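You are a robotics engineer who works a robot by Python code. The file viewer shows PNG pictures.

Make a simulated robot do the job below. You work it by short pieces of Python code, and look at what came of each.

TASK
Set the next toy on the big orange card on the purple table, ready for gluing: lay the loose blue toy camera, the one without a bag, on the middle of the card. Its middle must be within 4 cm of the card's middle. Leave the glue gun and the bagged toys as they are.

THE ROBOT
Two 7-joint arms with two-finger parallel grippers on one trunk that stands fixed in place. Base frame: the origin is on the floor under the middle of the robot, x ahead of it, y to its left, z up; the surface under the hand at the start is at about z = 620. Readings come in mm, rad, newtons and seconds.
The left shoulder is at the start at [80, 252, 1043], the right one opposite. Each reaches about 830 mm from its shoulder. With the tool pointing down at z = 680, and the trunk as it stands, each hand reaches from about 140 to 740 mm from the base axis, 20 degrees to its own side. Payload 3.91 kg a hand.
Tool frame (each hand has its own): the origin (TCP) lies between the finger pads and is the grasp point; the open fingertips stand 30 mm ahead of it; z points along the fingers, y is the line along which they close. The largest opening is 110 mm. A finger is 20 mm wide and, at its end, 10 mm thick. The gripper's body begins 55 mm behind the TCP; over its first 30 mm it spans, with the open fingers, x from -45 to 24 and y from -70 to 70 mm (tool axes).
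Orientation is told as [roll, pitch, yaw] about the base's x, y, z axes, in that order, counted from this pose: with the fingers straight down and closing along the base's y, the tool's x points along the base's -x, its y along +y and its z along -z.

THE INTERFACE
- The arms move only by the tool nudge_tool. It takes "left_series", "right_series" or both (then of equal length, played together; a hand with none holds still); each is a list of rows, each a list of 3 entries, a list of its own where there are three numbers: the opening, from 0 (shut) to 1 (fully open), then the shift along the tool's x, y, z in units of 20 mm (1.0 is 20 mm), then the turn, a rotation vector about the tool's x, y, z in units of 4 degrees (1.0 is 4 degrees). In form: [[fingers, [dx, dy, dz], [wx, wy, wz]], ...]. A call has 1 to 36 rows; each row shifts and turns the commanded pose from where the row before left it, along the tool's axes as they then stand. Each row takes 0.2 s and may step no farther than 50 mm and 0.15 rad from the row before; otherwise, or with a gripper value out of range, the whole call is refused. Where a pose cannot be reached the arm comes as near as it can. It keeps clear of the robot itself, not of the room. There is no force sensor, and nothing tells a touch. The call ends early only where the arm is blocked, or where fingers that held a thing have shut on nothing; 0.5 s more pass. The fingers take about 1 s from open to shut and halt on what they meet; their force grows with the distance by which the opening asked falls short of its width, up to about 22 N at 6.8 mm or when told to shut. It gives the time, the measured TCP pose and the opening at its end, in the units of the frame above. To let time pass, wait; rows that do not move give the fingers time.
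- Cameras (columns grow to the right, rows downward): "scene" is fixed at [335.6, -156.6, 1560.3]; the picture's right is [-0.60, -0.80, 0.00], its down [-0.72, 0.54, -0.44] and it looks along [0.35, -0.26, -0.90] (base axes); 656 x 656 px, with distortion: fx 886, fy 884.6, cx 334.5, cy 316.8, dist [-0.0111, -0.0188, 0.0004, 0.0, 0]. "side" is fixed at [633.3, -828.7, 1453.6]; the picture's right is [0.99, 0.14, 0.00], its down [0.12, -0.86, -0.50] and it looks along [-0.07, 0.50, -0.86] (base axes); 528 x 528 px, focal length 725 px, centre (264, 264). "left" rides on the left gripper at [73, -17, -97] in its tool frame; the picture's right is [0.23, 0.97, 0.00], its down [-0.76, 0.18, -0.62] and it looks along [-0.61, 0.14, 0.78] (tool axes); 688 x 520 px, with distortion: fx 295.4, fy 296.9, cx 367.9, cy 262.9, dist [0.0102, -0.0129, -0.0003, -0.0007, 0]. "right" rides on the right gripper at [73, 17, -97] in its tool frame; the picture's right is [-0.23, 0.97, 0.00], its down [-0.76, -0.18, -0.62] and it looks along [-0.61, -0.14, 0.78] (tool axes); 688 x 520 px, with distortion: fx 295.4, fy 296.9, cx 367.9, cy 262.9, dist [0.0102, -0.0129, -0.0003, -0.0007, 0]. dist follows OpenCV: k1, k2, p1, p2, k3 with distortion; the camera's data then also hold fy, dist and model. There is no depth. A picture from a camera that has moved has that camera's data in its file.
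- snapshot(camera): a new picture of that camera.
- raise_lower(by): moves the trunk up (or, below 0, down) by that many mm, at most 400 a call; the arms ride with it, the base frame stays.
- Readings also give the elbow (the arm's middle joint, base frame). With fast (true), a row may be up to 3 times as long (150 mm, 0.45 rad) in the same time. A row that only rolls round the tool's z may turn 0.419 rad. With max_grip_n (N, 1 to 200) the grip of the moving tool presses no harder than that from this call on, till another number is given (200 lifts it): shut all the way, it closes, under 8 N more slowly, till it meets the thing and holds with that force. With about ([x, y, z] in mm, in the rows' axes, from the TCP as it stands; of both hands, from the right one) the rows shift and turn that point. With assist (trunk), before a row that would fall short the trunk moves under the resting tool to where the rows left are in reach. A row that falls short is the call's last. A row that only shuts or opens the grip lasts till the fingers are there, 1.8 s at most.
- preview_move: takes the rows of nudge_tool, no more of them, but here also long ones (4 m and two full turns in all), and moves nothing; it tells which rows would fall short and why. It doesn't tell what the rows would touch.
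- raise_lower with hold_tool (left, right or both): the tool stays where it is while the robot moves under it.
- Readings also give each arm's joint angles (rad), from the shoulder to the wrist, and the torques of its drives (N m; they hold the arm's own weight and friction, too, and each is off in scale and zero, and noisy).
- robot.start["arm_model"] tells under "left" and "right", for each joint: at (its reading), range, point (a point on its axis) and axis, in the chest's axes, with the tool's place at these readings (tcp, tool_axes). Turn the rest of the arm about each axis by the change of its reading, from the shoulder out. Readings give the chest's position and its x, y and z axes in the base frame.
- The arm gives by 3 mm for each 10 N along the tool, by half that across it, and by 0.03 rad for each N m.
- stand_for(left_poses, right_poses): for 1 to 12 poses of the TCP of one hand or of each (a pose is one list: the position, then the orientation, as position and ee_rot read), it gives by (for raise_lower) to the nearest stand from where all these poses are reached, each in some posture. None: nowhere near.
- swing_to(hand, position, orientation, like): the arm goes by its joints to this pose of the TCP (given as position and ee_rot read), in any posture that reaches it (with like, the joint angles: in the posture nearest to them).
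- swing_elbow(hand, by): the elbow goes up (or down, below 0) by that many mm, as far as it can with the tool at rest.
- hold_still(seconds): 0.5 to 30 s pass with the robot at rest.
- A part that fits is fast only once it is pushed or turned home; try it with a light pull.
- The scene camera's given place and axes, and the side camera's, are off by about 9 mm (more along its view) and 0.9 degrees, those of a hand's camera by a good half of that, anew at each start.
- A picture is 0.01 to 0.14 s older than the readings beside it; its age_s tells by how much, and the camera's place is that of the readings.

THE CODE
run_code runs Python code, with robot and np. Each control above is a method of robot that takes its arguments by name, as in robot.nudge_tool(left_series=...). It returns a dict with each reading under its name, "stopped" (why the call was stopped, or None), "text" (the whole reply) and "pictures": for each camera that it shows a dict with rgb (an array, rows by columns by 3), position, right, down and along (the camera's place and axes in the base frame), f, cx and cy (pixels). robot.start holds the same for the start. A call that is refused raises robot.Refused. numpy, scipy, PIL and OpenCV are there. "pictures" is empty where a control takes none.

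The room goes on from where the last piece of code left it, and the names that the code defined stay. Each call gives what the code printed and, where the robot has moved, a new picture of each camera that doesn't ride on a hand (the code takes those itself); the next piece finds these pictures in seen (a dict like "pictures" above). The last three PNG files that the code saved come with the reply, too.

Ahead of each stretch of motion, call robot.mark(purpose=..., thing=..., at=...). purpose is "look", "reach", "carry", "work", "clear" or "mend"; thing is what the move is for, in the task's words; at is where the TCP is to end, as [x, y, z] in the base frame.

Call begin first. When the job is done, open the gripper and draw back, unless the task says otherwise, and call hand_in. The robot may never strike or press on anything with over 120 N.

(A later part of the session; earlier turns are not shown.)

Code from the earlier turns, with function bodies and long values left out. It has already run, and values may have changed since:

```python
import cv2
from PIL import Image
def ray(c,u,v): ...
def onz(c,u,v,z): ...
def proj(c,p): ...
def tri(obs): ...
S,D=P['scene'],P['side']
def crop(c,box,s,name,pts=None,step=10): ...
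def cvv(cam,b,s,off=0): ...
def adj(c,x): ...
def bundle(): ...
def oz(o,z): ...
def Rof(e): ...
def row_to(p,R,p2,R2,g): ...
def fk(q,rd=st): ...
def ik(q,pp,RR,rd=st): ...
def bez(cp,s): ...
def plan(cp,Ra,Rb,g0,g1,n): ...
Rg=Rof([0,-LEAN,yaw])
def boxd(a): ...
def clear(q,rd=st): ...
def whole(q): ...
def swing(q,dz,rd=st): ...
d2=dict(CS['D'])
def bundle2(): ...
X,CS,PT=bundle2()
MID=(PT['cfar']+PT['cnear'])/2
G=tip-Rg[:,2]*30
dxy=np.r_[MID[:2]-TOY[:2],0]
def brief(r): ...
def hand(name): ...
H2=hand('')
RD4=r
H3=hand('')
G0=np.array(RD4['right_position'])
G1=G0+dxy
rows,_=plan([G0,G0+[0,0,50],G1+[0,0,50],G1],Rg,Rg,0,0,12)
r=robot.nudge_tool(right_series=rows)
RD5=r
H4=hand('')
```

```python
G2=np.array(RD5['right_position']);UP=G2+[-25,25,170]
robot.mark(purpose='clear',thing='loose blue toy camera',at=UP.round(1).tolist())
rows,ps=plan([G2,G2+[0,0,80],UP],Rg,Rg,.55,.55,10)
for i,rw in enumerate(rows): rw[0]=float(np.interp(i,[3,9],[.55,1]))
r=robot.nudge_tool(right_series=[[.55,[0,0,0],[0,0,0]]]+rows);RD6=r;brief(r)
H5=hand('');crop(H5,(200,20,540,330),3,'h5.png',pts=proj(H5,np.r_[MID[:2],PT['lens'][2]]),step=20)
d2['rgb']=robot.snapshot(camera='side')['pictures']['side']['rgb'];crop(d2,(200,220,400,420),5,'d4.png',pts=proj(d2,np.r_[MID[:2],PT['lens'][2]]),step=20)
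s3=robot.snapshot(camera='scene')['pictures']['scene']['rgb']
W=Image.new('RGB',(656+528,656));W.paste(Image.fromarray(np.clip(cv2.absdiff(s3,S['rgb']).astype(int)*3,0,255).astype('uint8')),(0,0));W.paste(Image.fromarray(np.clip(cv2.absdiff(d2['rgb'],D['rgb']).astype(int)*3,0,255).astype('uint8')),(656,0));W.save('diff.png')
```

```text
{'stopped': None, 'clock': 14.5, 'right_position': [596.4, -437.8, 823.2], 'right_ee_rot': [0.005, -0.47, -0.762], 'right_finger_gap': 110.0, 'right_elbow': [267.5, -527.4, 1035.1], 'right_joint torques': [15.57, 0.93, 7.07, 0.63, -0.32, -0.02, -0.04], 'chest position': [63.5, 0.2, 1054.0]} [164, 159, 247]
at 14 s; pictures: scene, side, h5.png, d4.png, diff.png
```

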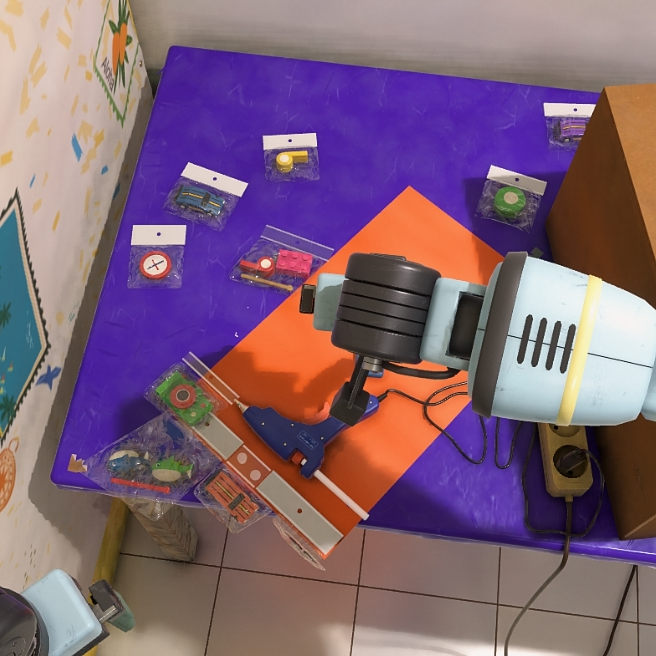

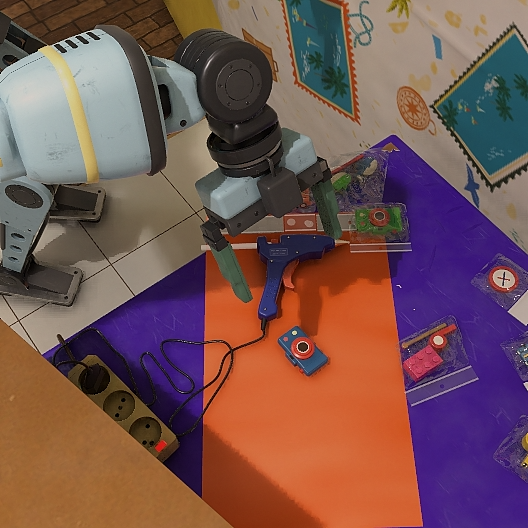

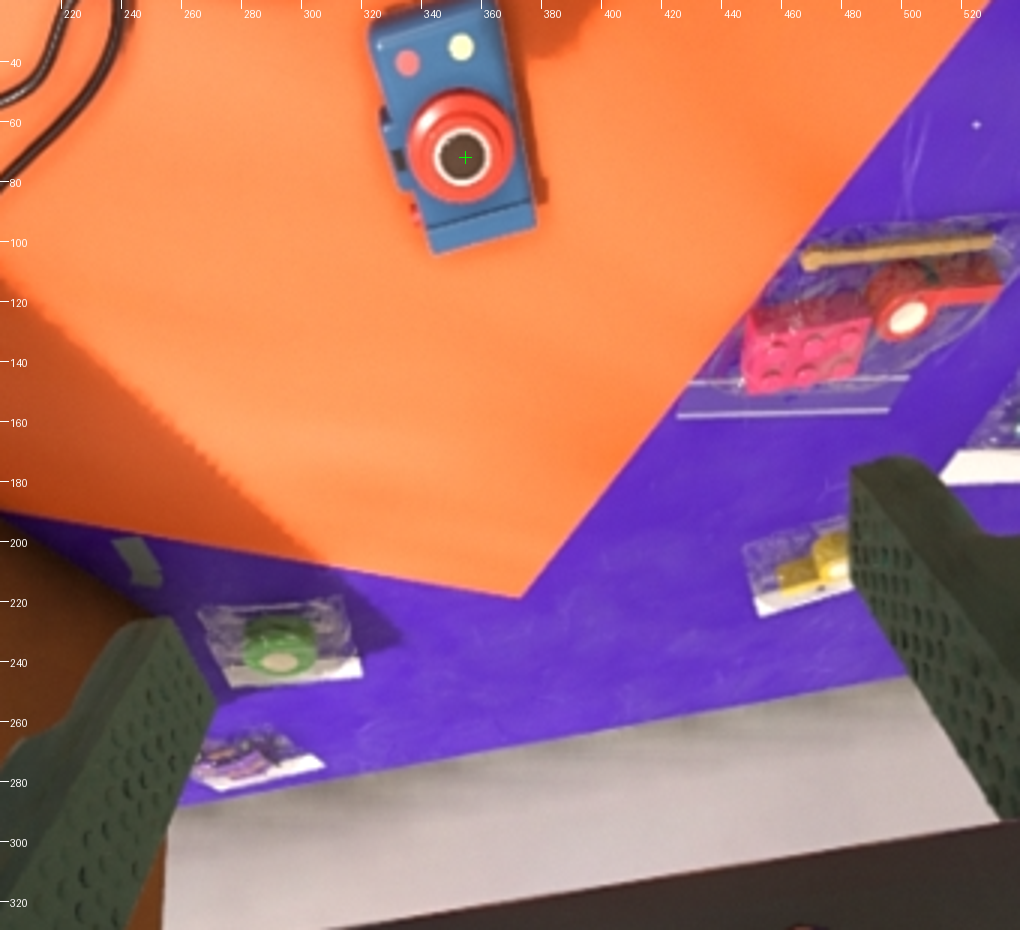

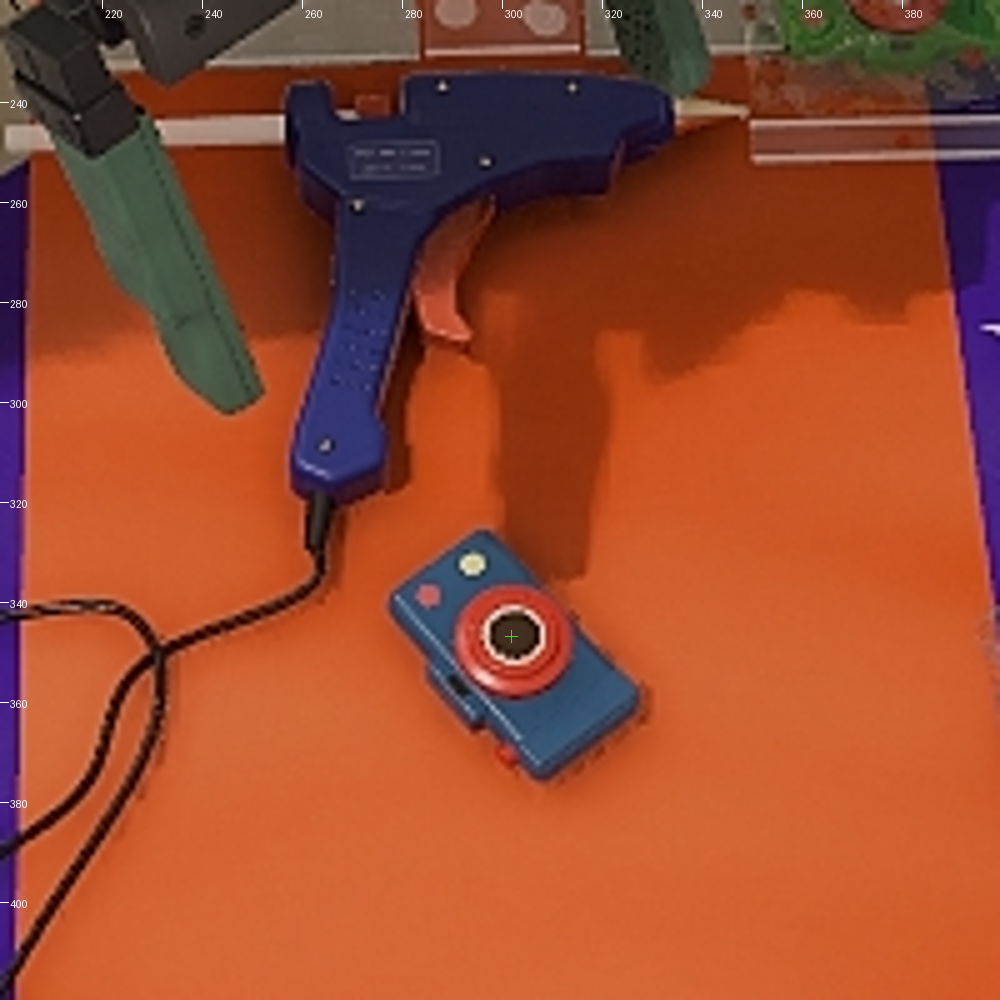

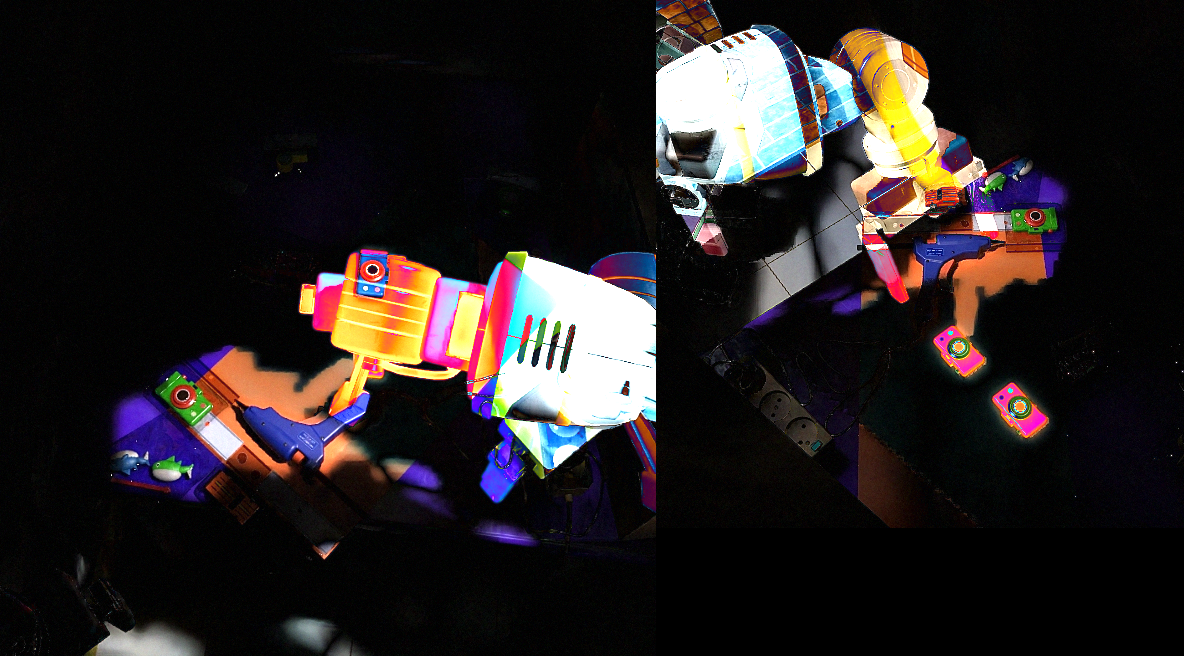

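Request:
hand_in()

```text
Handed in.
```

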